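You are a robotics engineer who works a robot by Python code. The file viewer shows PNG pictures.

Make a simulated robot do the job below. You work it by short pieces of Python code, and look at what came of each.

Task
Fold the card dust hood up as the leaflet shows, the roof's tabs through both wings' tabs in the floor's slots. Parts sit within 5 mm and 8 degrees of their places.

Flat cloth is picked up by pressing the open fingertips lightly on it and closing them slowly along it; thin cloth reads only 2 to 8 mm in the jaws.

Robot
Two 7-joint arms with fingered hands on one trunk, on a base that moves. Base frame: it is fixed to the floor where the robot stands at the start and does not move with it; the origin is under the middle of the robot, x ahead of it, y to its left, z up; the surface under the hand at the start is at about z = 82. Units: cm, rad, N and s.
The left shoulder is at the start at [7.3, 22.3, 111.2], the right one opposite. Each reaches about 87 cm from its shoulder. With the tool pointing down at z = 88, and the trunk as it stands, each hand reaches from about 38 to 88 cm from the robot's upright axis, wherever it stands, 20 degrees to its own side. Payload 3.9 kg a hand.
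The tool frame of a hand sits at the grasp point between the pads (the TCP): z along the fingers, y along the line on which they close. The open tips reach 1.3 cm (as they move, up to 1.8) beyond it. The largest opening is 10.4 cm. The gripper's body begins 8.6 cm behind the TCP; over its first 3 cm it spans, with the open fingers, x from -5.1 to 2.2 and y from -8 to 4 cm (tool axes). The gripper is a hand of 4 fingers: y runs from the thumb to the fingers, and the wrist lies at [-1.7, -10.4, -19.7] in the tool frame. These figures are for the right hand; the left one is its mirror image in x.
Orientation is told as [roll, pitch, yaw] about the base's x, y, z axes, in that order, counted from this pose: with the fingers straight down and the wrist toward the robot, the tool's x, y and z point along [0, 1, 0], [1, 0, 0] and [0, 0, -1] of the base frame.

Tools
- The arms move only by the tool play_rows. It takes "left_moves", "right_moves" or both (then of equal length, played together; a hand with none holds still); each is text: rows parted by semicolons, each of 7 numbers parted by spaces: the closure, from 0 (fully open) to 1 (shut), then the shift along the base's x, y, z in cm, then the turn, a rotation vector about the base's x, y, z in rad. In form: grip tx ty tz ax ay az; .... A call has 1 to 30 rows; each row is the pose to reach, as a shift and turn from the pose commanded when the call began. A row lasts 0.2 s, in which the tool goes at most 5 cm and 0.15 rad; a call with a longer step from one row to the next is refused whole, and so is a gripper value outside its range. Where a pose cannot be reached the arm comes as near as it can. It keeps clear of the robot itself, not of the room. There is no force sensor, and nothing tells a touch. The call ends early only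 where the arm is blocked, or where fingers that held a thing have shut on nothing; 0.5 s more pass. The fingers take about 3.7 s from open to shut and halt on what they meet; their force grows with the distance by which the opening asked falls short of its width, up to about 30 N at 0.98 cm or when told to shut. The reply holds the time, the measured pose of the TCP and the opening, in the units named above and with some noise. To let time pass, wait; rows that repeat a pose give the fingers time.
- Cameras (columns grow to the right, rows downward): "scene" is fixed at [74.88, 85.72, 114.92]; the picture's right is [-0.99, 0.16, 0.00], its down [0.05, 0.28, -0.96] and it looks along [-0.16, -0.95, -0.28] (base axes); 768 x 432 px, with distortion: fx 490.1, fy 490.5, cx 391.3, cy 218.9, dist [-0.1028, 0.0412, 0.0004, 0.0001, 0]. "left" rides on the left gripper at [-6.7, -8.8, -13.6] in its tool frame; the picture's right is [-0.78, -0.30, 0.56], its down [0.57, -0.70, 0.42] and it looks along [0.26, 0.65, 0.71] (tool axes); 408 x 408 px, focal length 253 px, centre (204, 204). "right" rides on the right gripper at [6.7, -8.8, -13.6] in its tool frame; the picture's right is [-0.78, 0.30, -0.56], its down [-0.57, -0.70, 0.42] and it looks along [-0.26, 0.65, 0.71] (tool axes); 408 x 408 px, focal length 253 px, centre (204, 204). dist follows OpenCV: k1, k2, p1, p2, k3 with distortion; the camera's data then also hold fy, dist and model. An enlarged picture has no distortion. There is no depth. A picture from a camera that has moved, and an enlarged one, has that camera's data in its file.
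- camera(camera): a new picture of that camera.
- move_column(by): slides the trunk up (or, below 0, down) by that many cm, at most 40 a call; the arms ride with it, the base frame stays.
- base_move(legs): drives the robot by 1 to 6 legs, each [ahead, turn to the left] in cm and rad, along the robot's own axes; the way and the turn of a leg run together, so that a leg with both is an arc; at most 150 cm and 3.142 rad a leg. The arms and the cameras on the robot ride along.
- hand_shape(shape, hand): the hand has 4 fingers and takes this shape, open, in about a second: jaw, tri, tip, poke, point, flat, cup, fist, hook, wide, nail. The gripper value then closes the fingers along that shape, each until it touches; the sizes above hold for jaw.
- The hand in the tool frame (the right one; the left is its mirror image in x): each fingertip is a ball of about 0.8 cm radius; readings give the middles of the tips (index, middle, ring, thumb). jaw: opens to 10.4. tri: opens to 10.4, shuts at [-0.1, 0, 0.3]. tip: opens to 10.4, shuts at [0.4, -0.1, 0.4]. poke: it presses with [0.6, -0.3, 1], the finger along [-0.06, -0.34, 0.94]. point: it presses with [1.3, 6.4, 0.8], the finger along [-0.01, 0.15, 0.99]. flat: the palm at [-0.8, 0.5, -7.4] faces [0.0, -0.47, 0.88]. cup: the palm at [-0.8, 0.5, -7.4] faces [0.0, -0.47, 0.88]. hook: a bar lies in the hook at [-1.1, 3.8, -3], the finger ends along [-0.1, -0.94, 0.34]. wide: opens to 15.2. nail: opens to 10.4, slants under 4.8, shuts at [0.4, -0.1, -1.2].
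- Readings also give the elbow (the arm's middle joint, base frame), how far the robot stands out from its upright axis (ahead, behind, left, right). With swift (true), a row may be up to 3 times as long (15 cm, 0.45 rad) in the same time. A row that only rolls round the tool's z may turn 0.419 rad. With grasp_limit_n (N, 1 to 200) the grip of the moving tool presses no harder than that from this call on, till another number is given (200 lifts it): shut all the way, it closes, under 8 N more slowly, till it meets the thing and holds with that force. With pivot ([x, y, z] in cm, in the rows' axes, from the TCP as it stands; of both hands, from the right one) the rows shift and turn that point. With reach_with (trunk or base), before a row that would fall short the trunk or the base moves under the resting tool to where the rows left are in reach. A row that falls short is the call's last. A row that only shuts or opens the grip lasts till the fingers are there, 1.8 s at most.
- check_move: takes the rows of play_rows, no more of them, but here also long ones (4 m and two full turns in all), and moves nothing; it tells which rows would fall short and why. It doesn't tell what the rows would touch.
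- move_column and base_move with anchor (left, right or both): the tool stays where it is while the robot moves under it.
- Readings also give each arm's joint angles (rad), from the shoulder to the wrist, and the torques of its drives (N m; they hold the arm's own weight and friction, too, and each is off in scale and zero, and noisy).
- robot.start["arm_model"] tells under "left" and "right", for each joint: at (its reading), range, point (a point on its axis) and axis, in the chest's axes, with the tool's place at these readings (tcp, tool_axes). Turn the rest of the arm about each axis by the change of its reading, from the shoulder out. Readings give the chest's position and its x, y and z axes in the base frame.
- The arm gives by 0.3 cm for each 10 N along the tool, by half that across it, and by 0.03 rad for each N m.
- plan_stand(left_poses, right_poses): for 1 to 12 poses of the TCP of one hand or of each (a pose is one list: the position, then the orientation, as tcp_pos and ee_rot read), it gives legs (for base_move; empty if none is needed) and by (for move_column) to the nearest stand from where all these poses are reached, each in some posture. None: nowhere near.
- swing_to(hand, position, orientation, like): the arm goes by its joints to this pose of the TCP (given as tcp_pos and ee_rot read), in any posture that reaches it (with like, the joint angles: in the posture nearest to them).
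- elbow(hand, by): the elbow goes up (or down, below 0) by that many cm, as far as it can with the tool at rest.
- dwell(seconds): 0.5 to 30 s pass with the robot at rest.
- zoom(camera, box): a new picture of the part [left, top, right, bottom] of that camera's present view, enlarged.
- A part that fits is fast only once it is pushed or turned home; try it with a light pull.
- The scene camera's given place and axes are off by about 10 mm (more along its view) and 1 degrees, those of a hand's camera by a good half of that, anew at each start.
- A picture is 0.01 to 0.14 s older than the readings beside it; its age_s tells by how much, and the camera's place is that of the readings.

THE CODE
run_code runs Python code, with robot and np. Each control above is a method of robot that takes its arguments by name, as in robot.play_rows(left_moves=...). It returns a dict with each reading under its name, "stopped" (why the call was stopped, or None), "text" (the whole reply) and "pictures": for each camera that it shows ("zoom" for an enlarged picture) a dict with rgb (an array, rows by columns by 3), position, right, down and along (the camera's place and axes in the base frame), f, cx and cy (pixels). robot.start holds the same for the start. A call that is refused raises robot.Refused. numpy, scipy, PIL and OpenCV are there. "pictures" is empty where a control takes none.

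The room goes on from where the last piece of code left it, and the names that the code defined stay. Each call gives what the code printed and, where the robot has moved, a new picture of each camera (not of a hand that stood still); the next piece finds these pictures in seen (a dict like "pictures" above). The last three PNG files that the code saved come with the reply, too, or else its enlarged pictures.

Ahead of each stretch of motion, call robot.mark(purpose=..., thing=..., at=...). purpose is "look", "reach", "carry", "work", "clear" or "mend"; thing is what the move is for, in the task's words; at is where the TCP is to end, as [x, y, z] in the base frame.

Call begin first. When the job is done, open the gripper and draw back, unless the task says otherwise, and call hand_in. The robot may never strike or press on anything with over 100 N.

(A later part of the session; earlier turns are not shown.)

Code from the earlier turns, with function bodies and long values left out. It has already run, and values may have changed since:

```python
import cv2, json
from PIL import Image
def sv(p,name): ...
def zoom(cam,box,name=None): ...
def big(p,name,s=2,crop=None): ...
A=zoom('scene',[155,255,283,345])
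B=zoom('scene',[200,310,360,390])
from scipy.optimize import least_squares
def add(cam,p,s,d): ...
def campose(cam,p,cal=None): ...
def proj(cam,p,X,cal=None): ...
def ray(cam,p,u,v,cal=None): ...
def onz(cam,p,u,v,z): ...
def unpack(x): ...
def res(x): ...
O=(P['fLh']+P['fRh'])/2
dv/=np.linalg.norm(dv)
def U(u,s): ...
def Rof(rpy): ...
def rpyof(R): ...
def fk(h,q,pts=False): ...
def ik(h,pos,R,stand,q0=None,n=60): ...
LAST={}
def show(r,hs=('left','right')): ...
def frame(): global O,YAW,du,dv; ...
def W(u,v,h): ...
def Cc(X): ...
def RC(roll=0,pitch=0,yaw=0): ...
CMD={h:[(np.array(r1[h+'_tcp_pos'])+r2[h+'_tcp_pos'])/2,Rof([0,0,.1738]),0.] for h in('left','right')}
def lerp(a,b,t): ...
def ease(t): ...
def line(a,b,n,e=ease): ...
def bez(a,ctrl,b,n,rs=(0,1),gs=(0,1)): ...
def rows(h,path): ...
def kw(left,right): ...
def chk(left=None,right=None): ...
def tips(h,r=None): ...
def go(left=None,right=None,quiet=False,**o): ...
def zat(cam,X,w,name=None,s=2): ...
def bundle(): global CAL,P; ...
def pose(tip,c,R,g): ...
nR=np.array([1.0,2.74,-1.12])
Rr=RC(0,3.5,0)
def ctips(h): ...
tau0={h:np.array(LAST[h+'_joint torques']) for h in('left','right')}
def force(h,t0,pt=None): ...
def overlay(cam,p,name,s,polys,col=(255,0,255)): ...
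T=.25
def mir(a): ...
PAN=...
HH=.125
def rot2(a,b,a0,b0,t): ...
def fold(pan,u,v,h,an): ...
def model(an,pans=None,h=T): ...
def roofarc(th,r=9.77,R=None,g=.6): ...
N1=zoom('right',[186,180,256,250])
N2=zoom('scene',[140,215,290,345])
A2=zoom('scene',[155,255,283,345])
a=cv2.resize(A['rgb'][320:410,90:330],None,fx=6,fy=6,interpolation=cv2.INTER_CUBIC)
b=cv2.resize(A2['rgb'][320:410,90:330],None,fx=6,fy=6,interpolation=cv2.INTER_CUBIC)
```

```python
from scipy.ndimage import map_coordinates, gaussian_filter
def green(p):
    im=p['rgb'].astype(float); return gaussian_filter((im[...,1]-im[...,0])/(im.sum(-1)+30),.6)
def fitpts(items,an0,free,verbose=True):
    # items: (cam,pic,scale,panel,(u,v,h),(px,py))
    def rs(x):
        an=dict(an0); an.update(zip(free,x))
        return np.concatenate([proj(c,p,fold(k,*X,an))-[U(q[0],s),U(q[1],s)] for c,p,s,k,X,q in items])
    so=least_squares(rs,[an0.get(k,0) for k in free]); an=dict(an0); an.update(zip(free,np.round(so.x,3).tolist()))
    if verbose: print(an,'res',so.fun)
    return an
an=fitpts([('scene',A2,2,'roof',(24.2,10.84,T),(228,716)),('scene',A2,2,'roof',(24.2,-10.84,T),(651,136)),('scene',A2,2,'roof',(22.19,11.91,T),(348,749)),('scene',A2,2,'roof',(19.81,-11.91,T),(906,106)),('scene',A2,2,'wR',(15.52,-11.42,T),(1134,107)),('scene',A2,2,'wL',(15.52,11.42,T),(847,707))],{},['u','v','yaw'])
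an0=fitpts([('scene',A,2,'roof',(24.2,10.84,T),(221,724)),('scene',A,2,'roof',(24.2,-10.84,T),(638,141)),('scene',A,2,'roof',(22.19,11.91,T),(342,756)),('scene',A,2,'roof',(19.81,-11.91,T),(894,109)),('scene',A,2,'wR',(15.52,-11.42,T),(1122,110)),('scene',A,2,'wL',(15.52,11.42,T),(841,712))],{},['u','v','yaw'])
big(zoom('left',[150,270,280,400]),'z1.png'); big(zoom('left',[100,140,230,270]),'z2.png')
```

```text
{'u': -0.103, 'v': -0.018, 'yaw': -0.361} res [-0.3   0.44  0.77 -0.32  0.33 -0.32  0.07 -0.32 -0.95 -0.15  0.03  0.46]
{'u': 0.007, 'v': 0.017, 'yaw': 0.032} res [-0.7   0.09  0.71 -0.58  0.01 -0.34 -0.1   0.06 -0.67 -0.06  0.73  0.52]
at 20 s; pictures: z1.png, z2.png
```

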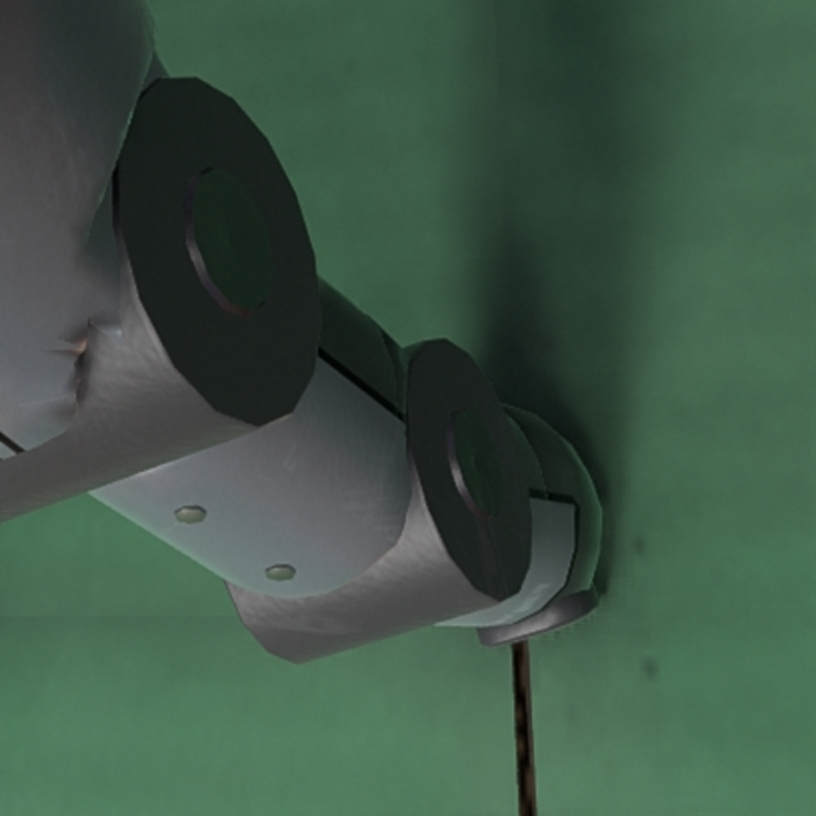

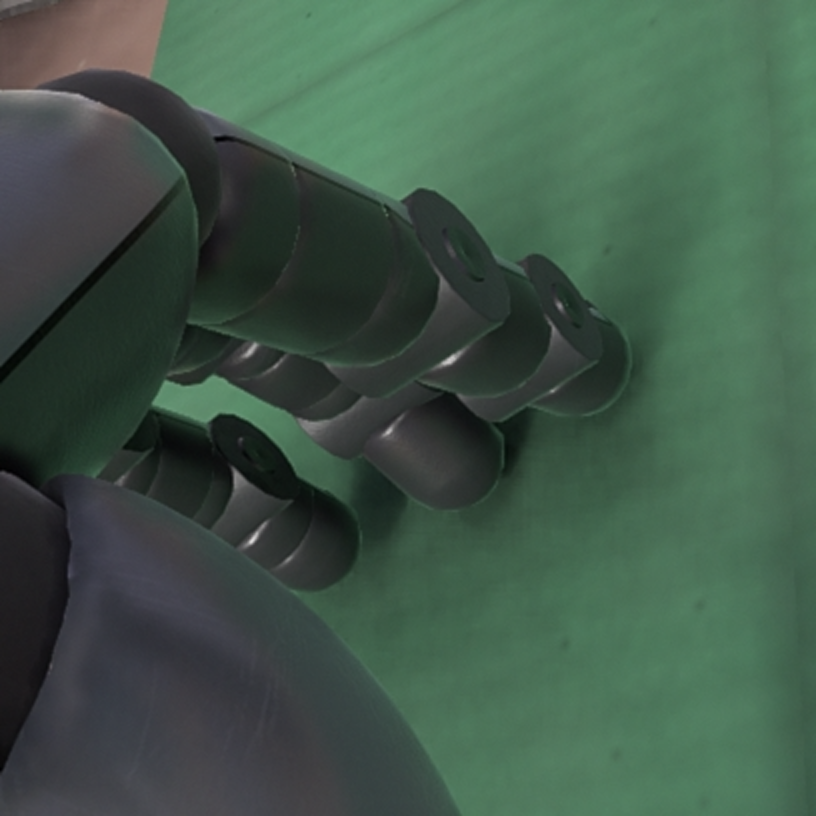

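```python
robot.mark(purpose='mend',thing='roof of the card dust hood',at=list(map(float,W(21.3,-4,1))))
thL=np.array([0,-6.01,.07]); cT=Cc(CMD['left'][0]+CMD['left'][1]@thL)
tL=pose(thL,cT+[0,0,.12],RC(0,1.3,-70),0.)
Rr=RC(0,2,0)
a=pose(nR,(25.1,-3.1,0.8),Rr,.6)
pR=bez(CMD['right'],[a[0]+[0.3,0,2]],a,7)+line(a,pose(nR,(24.1,-3.1,0.8),Rr,.6),4,lambda t:t)
r=go(line(CMD['left'],tL,5),pR)
print(ctips('right'),force('right',tau0['right'],nR),force('left',tau0['left']))
N1=zoom('right',[186,180,256,250]); N2=zoom('scene',[155,258,235,303])
overlay('right',N1,'z1.png',2,model(an,['roof'])); overlay('scene',N2,'z2.png',2,model(an,['roof']))
```

```text
left tcp [1.72 4.7  1.59] err [-0.07 -0.1   0.74] [-24. -17.  -5.] w 10.35 tips [[-1.22, 5.92, 0.36], [1.0, 5.91, 0.45], [3.6, 6.02, 0.02], [-0.02, -5.97, 0.09]] 
   q [0.672, 0.824, -0.635, 1.901, 1.44, -1.278, -0.576] tau [10.78, 5.56, 3.72, 1.56, -1.32, -0.26, 0.14]
right tcp [21.39 -4.13 -0.06] err [ 0.07 -0.03  0.16] [-2. -3. -3.] w 4.58 tips [[1.0, 3.12, -1.04], [-1.1, -0.22, -4.55], [-2.93, -0.7, -5.38], [0.15, -3.02, -1.3]] 
   q [1.211, 0.545, -1.035, 1.093, -2.391, 1.248, -2.086] tau [19.08, 3.03, 7.63, 3.71, 1.01, 0.12, -0.01]
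[[24.54 -3.14  0.88]
 [21.31 -5.22  4.5 ]
 [20.85 -7.05  5.35]
 [18.41 -3.97  1.34]] [-4.26  1.05 -2.45] [ 2.04  2.3  -3.98]
at 22 s; pictures: scene, right, left, z1.png, z2.png
```

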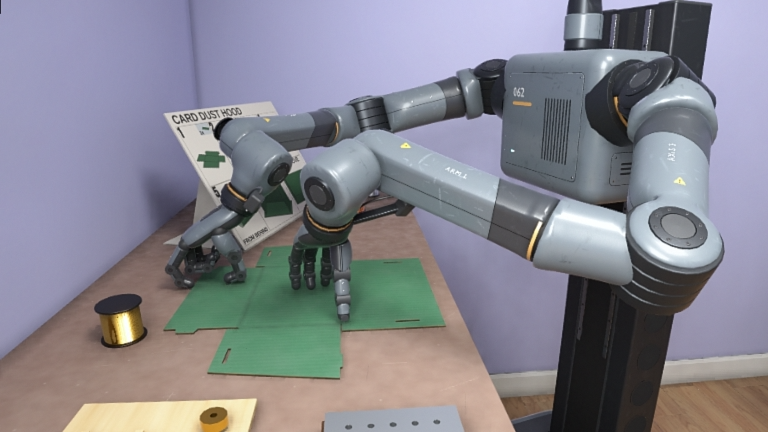

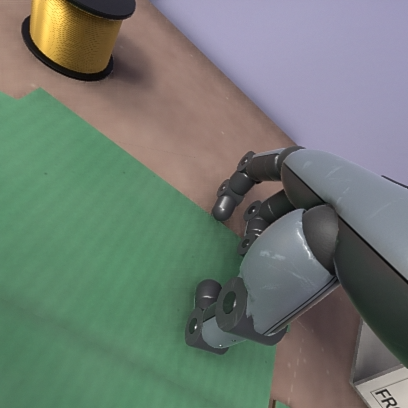

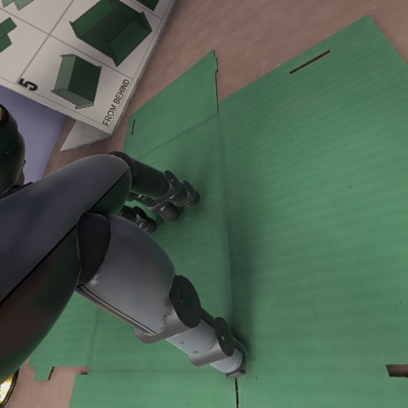

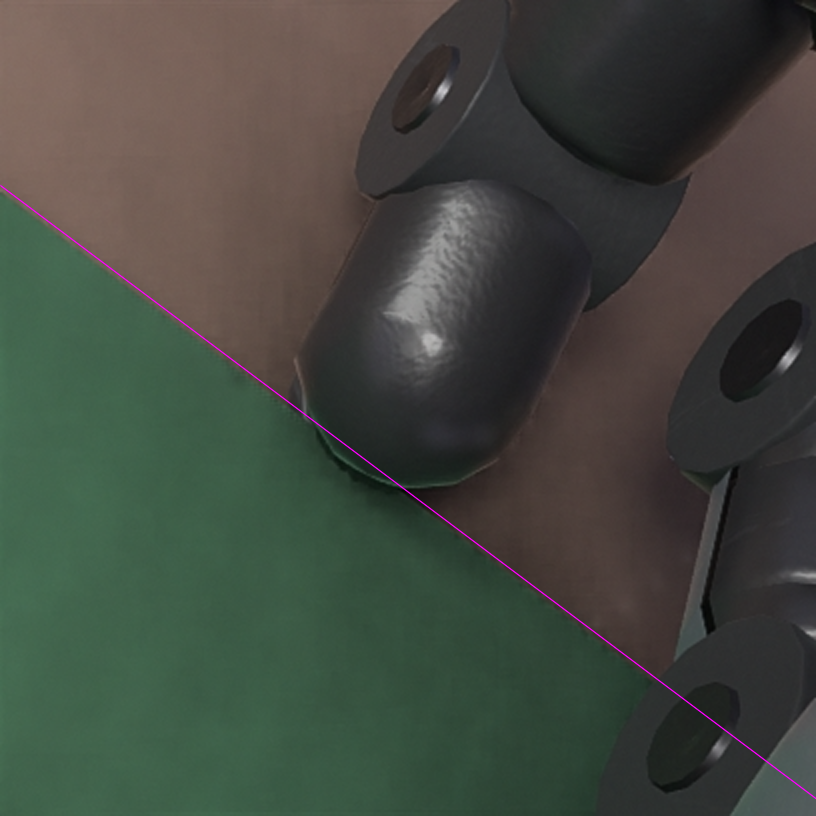

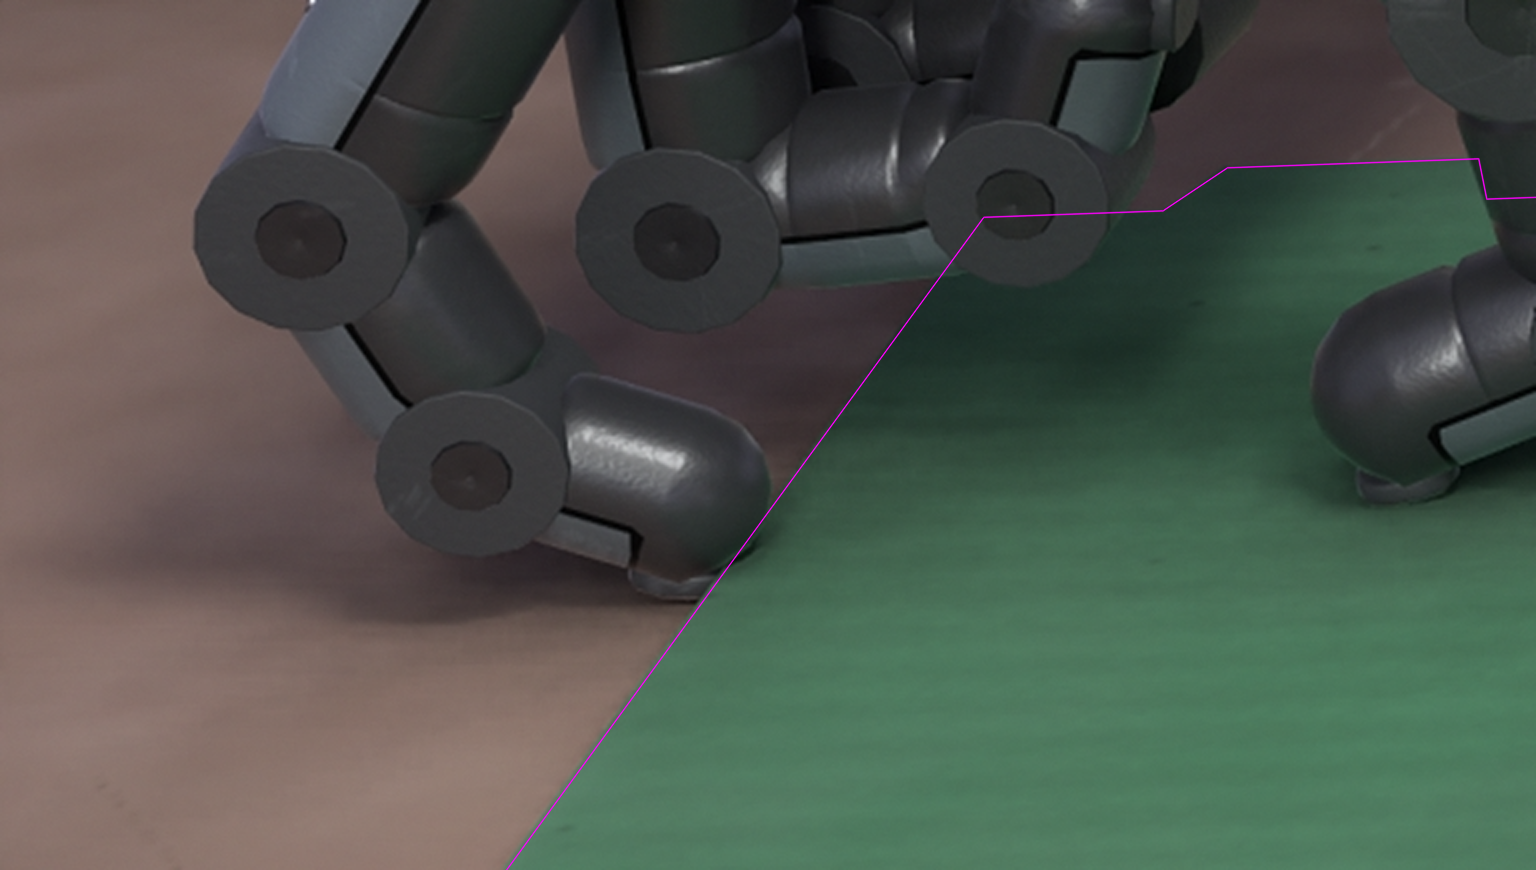

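```python
robot.mark(purpose='work',thing='roof of the card dust hood',at=list(map(float,W(11,-4,10))))
def roofarc(th,r=9.6,R=None,g=.6):
    t=np.radians(th); return pose(nR,(14.48+r*np.cos(t),-3.1,.825+r*np.sin(t)),Rr if R is None else R,g)
r=go(None,[roofarc(t) for t in (1,3,5,6)])
print(ctips('right'),force('right',tau0['right'],nR),force('left',tau0['left']))
N1=zoom('right',[186,180,256,250]); N2=zoom('scene',[150,258,290,340])
overlay('right',N1,'z1.png',2,model(an,['roof'])); overlay('scene',N2,'z2.png',2,model(an,['roof']))
```

```text
left tcp [1.89 4.72 1.6 ] err [ 0.1  -0.08  0.75] [-24. -17.  -3.] w 10.38 tips [[-1.22, 5.92, 0.36], [1.13, 6.14, 0.39], [3.6, 6.02, 0.02], [-0.02, -5.97, 0.09]] 
   q [0.672, 0.826, -0.635, 1.901, 1.438, -1.278, -0.576] tau [10.49, 5.33, 3.61, 2.13, -1.11, -0.17, 0.2]
right tcp [21.13 -4.25  1.04] err [-0.12 -0.15  0.24] [-2.  1. -2.] w 3.91 tips [[0.87, 2.43, -1.28], [-1.1, -0.22, -4.55], [-2.93, -0.7, -5.38], [0.15, -3.02, -1.3]] 
   q [1.222, 0.56, -1.031, 1.117, -2.375, 1.269, -2.087] tau [20.26, 6.6, 9.89, 2.07, 0.06, -0.44, 0.04]
[[23.6  -3.39  2.23]
 [21.07 -5.34  5.6 ]
 [20.62 -7.17  6.45]
 [18.16 -4.09  2.45]] [ 0.82  0.46 -0.22] [ 1.66  1.38 -3.78]
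at 24 s; pictures: scene, right, z1.png, z2.png
```

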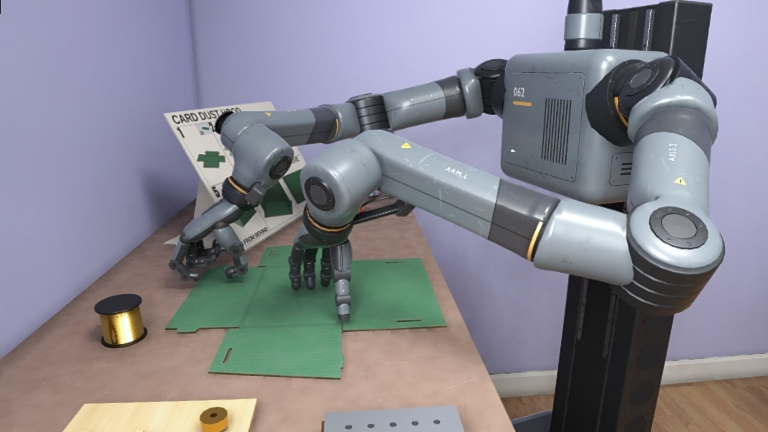

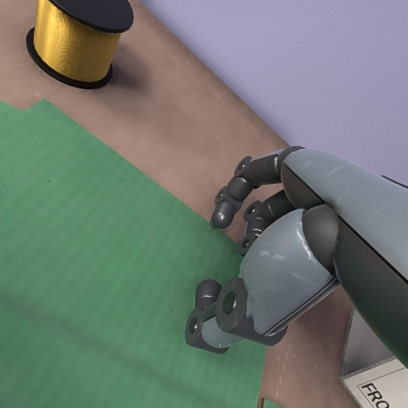

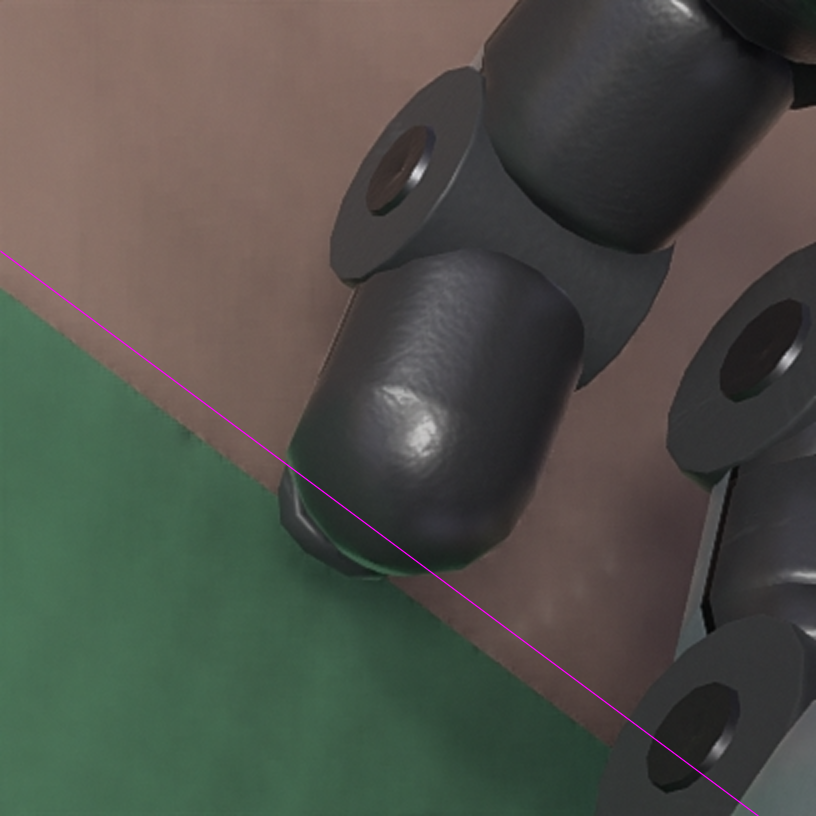

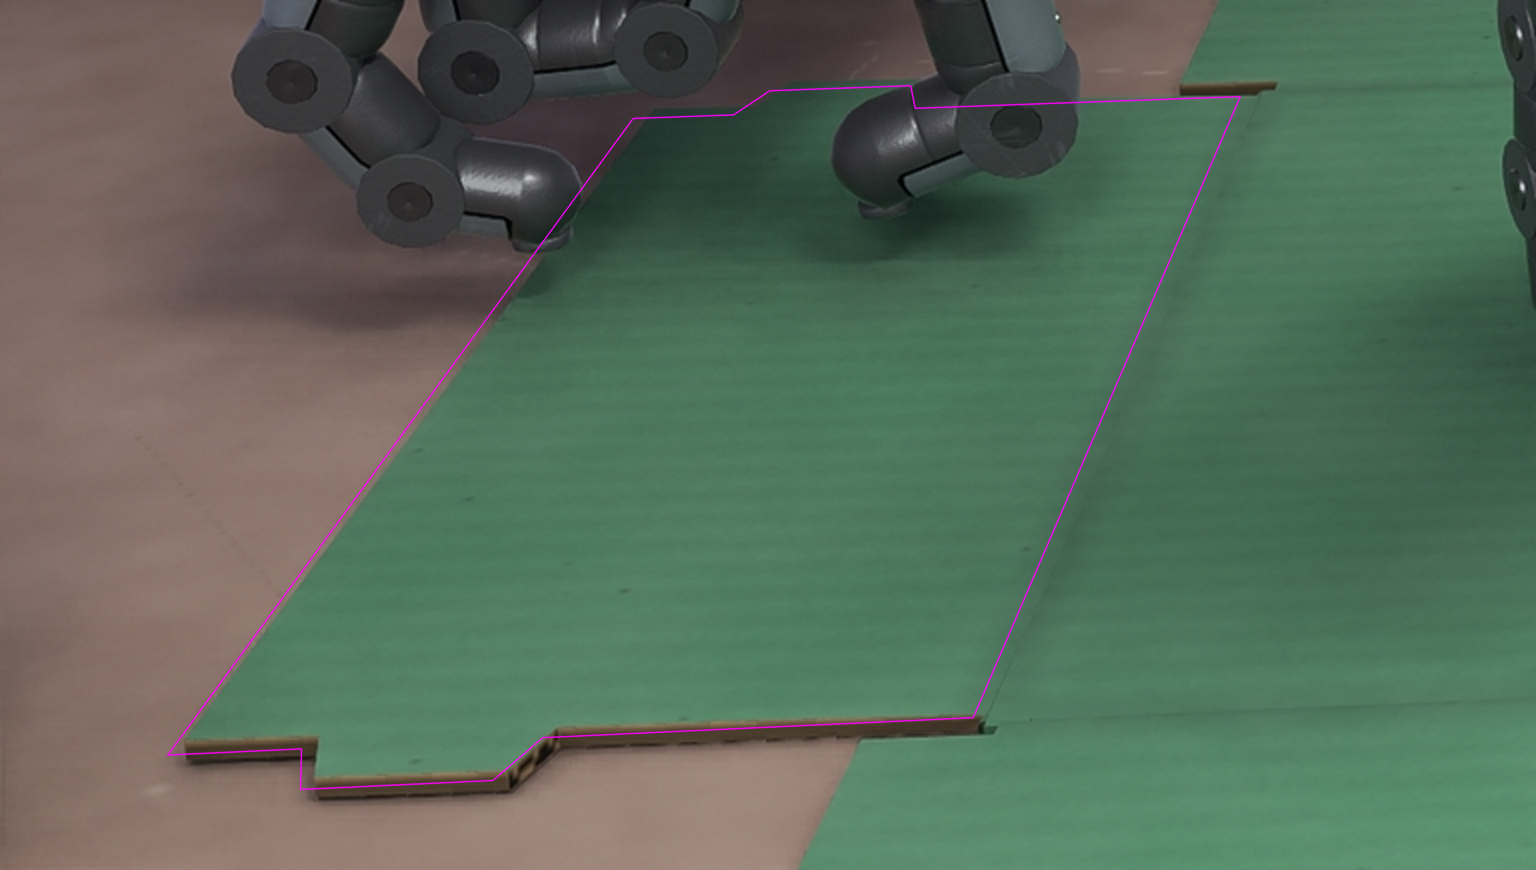

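```python
A3=zoom('scene',[155,255,283,345]); big(A3,'z1.png')
b=cv2.resize(A3['rgb'][320:410,90:330],None,fx=6,fy=6,interpolation=cv2.INTER_CUBIC); a=cv2.resize(A2['rgb'][320:410,90:330],None,fx=6,fy=6,interpolation=cv2.INTER_CUBIC)
Image.fromarray(np.vstack([a,b])).save('z2.png')
B3=zoom('scene',[200,310,360,390]); big(B3,'z3.png')
```

```text
at 24 s; pictures: z1.png, z2.png, z3.png
```

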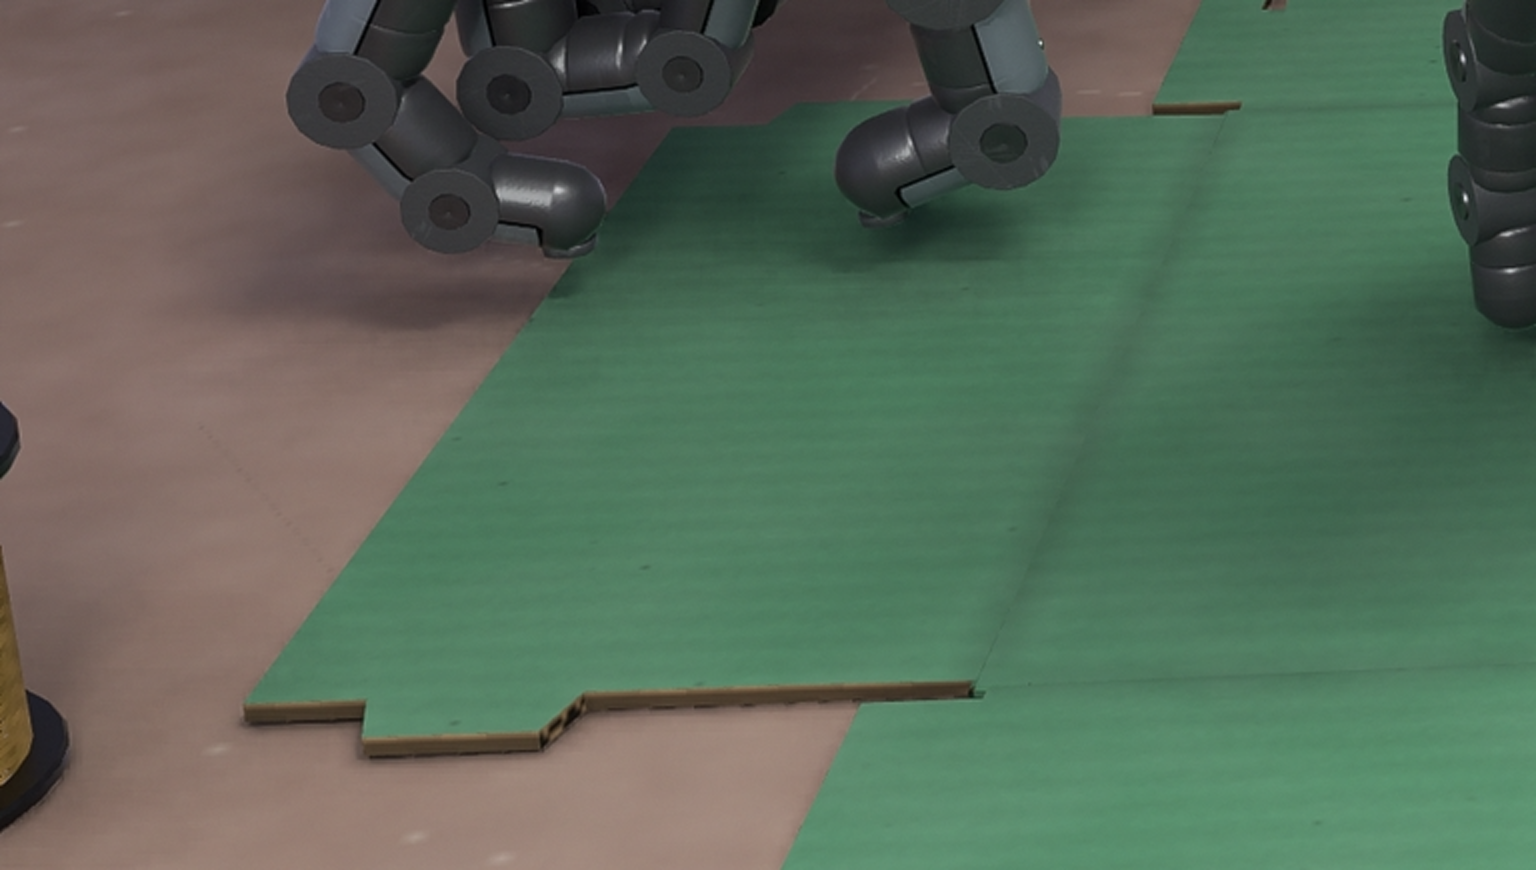

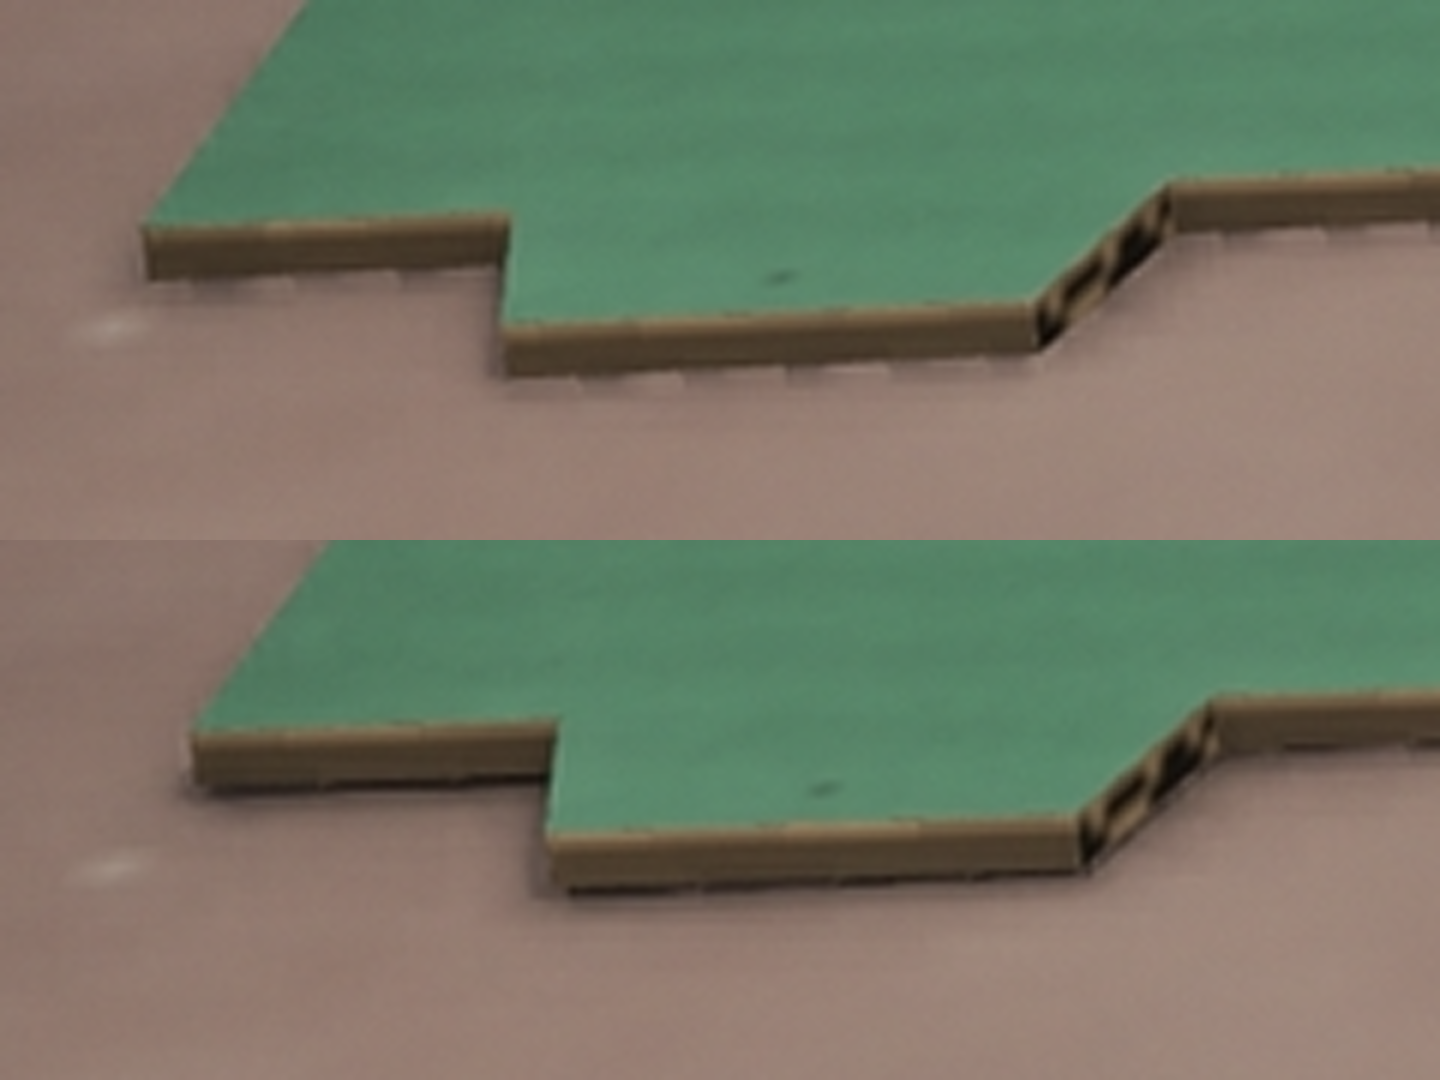

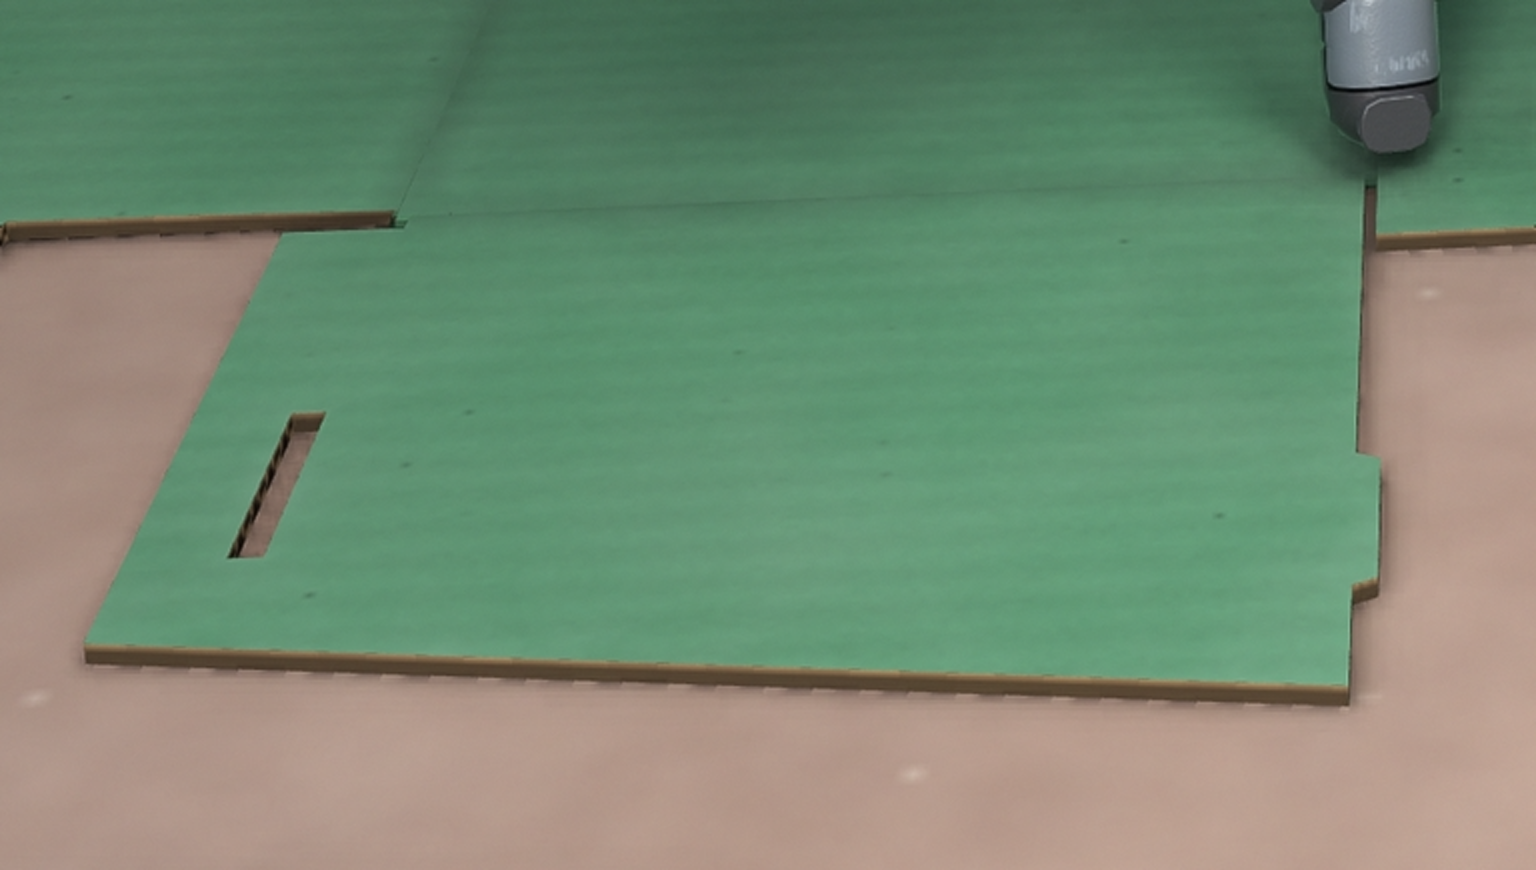

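```python
an=fitpts([('scene',A3,2,'roof',(24.2,10.84,T),(243,704)),('scene',A3,2,'roof',(24.2,-10.84,T),(671,127)),('scene',A3,2,'roof',(22.19,11.91,T),(362,738)),('scene',A3,2,'roof',(19.81,11.91,T),(541,732)),('scene',A3,2,'wR',(15.52,-11.42,T),(1152,104)),('scene',A3,2,'wL',(15.52,11.42,T),(861,703)),('scene',B3,2,'wL',(15.52,21.45,T),(84,645)),('scene',B3,2,'wL',(.2,23.63,T),(1349,687)),('scene',B3,2,'floor',(0,12.85,T),(1376,234))],{},['u','v','yaw','roof'])
an0=fitpts([('scene',A,2,'roof',(24.2,10.84,T),(221,724)),('scene',A,2,'roof',(24.2,-10.84,T),(638,141)),('scene',A,2,'roof',(22.19,11.91,T),(342,756)),('scene',A,2,'roof',(19.81,11.91,T),(521,747)),('scene',A,2,'wR',(15.52,-11.42,T),(1122,110)),('scene',A,2,'wL',(15.52,11.42,T),(841,712)),('scene',B,2,'wL',(15.52,21.45,T),(75,657)),('scene',B,2,'wL',(.2,23.63,T),(1347,688)),('scene',B,2,'floor',(0,12.85,T),(1364,235))],{},['u','v','yaw','roof'])
```

```text
{'u': -0.347, 'v': -0.015, 'yaw': -0.766, 'roof': 0.501} res [ 0.15  0.34  0.64 -0.08  0.88 -0.21 -0.99 -0.36 -0.71 -0.03 -0.16  0.27 -0.43  0.13  0.24 -0.48  0.38  0.37]
{'u': 0.008, 'v': -0.004, 'yaw': 0.048, 'roof': -0.109} res [-0.37  0.44  0.75 -0.24  0.33 -0.13 -0.82 -0.24 -0.71 -0.22  0.93  0.22 -0.74 -0.09  0.42 -0.53  0.28  0.4 ]
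at 24 s; pictures: none, as the robot has not moved
```

```python
iR=np.array([1.16,5.9,.28]); Rr=RC(0,2.5,0)
a=pose(iR,(24.8,-3.1,0.72),Rr,0.)
robot.mark(purpose='mend',thing='roof of the card dust hood',at=list(map(float,a[0])))
mL=np.array([1.11,6.04,.43]); cM=Cc(CMD['left'][0]+CMD['left'][1]@mL)
tL=pose(mL,cM+[0,0,-.1],RC(4,1.3,-70),0.)
up=[CMD['right'][0]+[-.2,0,1.3],Rr,.55]; ov=[a[0]+[0,0,1.0],Rr,0.]
pR=line(CMD['right'],up,2,lambda t:t)+line(up,ov,11,lambda t:t)+line(ov,a,4)
r=go(line(CMD['left'],tL,6),pR)
print(ctips('right'),force('right',tau0['right'],iR),force('left',tau0['left']))
N1=zoom('right',[180,160,250,230]); N2=zoom('scene',[155,258,235,303])
overlay('right',N1,'z1.png',2,model(an,['roof'])); overlay('scene',N2,'z2.png',2,model(an,['roof']))
```

```text
left tcp [1.81 4.68 1.46] err [ 0.05 -0.11  0.79] [-27. -16.  -5.] w 10.37 tips [[-1.22, 5.92, 0.36], [1.14, 5.96, 0.4], [3.6, 6.02, 0.02], [-0.02, -5.97, 0.09]] 
   q [0.641, 0.843, -0.639, 1.955, 1.379, -1.23, -0.578] tau [9.04, 5.46, 2.86, 1.28, -1.18, -0.72, 0.12]
right tcp [18.73 -4.27  1.34] err [-0.19 -0.01  0.08] [-2. -2. -1.] w 10.07 tips [[1.23, 5.78, 0.33], [-1.1, -0.22, -4.55], [-2.93, -0.7, -5.38], [0.01, -6.01, 0.09]] 
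   q [1.213, 0.604, -1.045, 1.232, -2.367, 1.316, -2.028] tau [19.79, 5.91, 10.06, 2.37, -0.05, -0.34, 0.1]
[[24.5  -3.05  0.77]
 [18.7  -5.36  5.9 ]
 [18.25 -7.19  6.75]
 [12.72 -4.25  1.5 ]] [ 0.68  0.24 -0.16] [ 1.05  2.56 -6.24]
at 28 s; pictures: scene, right, left, z1.png, z2.png
```

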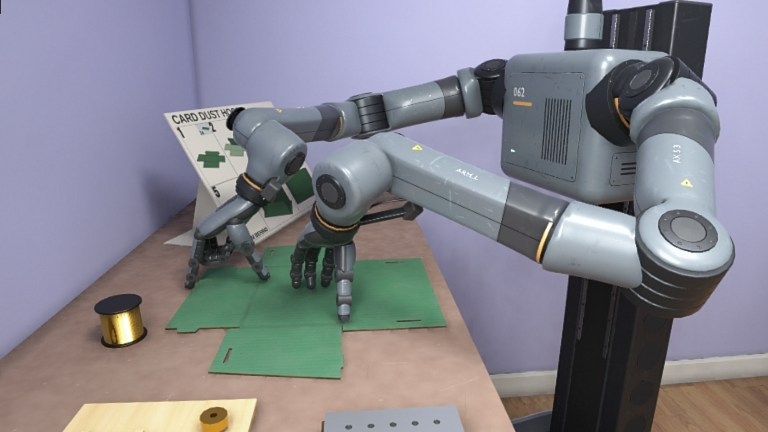

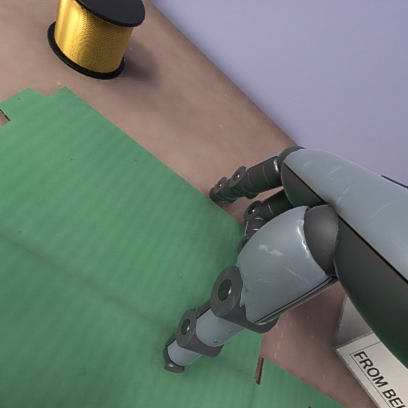

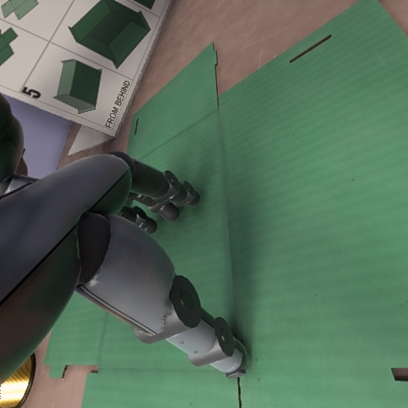

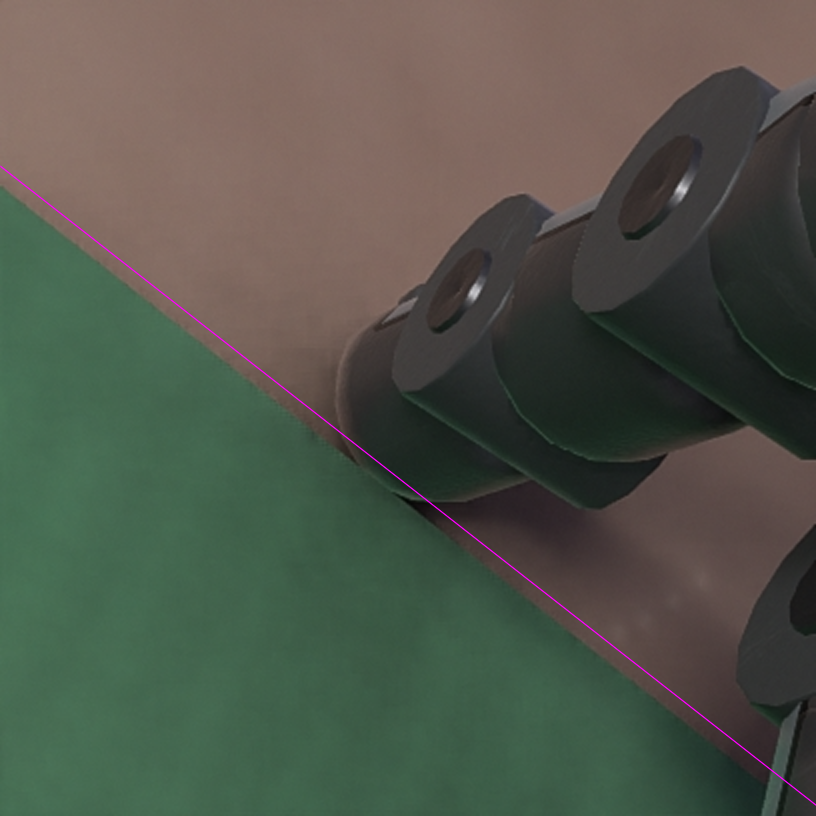

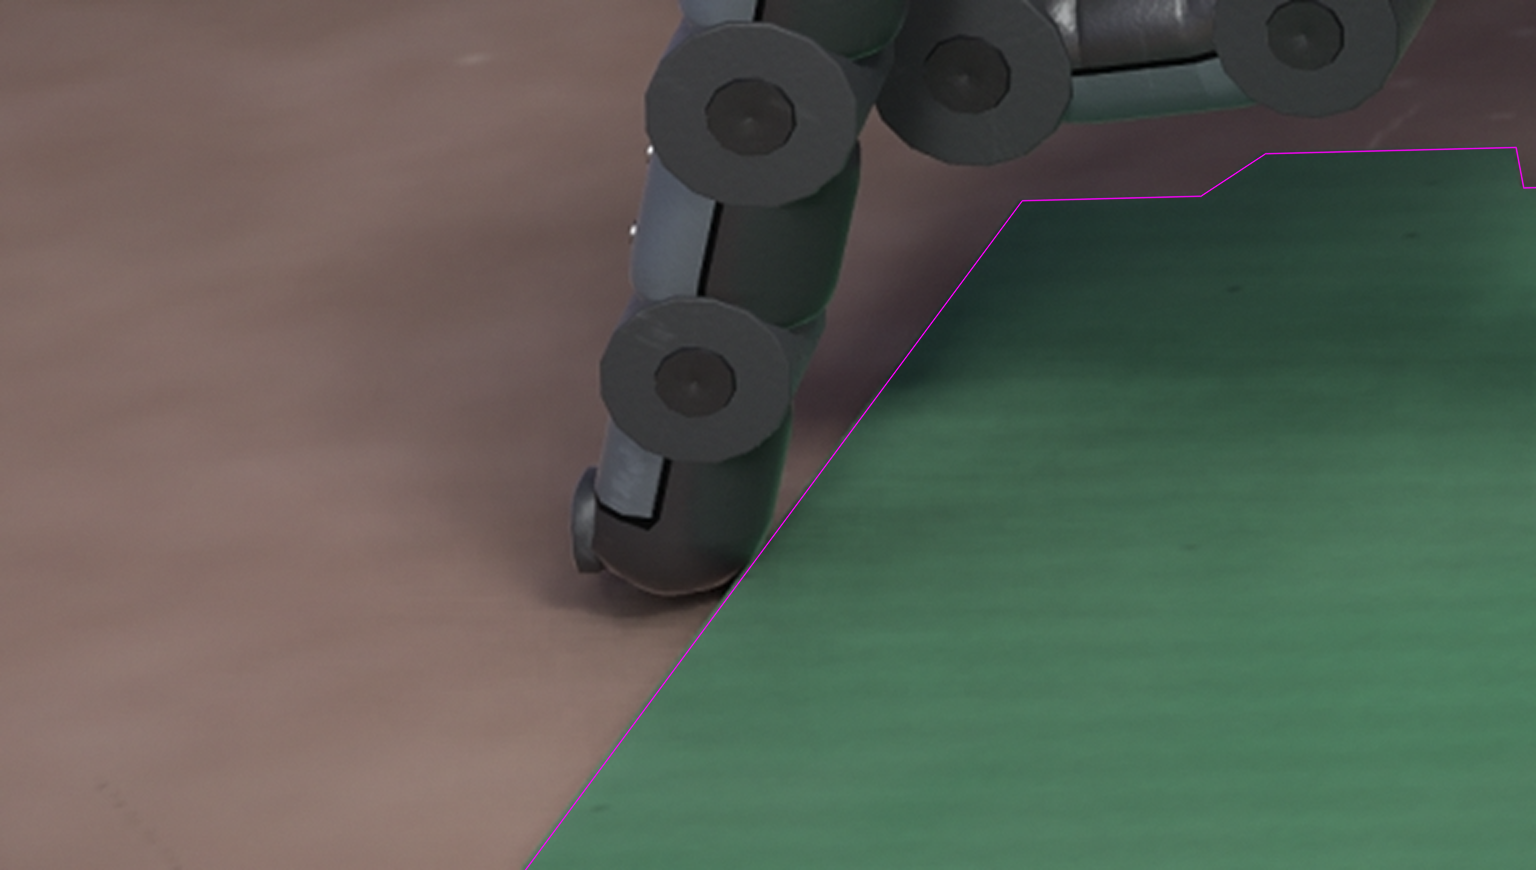

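```python
def onv(cam,p,u,v,vv,s=2):
    o,d=ray(cam,p,U(u,s),U(v,s)); return Cc(o+d*(vv-(o-O)@dv)/(d@dv))
print(onv('scene',N2,683,510,-3.1))
iR=np.array([1.2,5.85,.3])
robot.mark(purpose='work',thing='roof of the card dust hood',at=list(map(float,W(11,-4,10))))
pR=[pose(iR,(u,-3.06,h),RC(0,p,0),0.) for u,h,p in [(24.65,.62,2.5),(24.4,.6,2.5),(24.15,.6,2.5),(24.1,.62,4),(24.1,.64,6.5),(24.1,.66,9),(24.1,.68,11.5),(24.1,.71,14),(24.1,.74,16.5),(24.1,.78,19),(24.1,.82,21)]]
chk(None,pR)
r=go(None,pR)
print(ctips('right'),force('right',tau0['right'],iR),force('left',tau0['left']))
N1=zoom('right',[180,160,250,230]); N2=zoom('scene',[150,258,290,340])
overlay('right',N1,'z1.png',2,model(an,['roof'])); overlay('scene',N2,'z2.png',2,model(an,['roof']))
```

```text
[24.43 -3.1   0.75]
every row is in reach
right fingertips at the last pose, as now bent (base frame): [[94.5, 9.6, 82.9], [90.4, 7.6, 89.6], [90.2, 5.7, 90.5], [83.5, 9.2, 87.3]]
left tcp [1.82 4.69 1.44] err [ 0.06 -0.1   0.77] [-27. -16.  -5.] w 10.35 tips [[-1.22, 5.92, 0.36], [1.14, 5.96, 0.4], [3.6, 6.02, 0.02], [-0.02, -5.97, 0.09]] 
   q [0.641, 0.843, -0.639, 1.955, 1.379, -1.23, -0.579] tau [9.3, 5.34, 2.66, 1.17, -1.31, -0.66, 0.2]
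right tcp [18.91 -4.36  3.33] err [ 0.16 -0.1   0.13] [ 3. -4. -0.] w 9.54 tips [[1.17, 5.14, 0.36], [-1.1, -0.22, -4.55], [-2.93, -0.7, -5.38], [0.01, -6.01, 0.09]] 
   q [1.288, 0.485, -0.948, 0.857, -2.105, 1.433, -2.334] tau [20.3, 6.71, 7.67, 3.54, 0.65, 0.3, -0.04]
[[23.59 -3.18  1.17]
 [20.32 -5.47  7.66]
 [20.16 -7.31  8.6 ]
 [13.26 -4.35  5.38]] [-3.14 -0.61 -0.25] [ 1.56  2.54 -6.49]
at 31 s; pictures: scene, right, z1.png, z2.png
```

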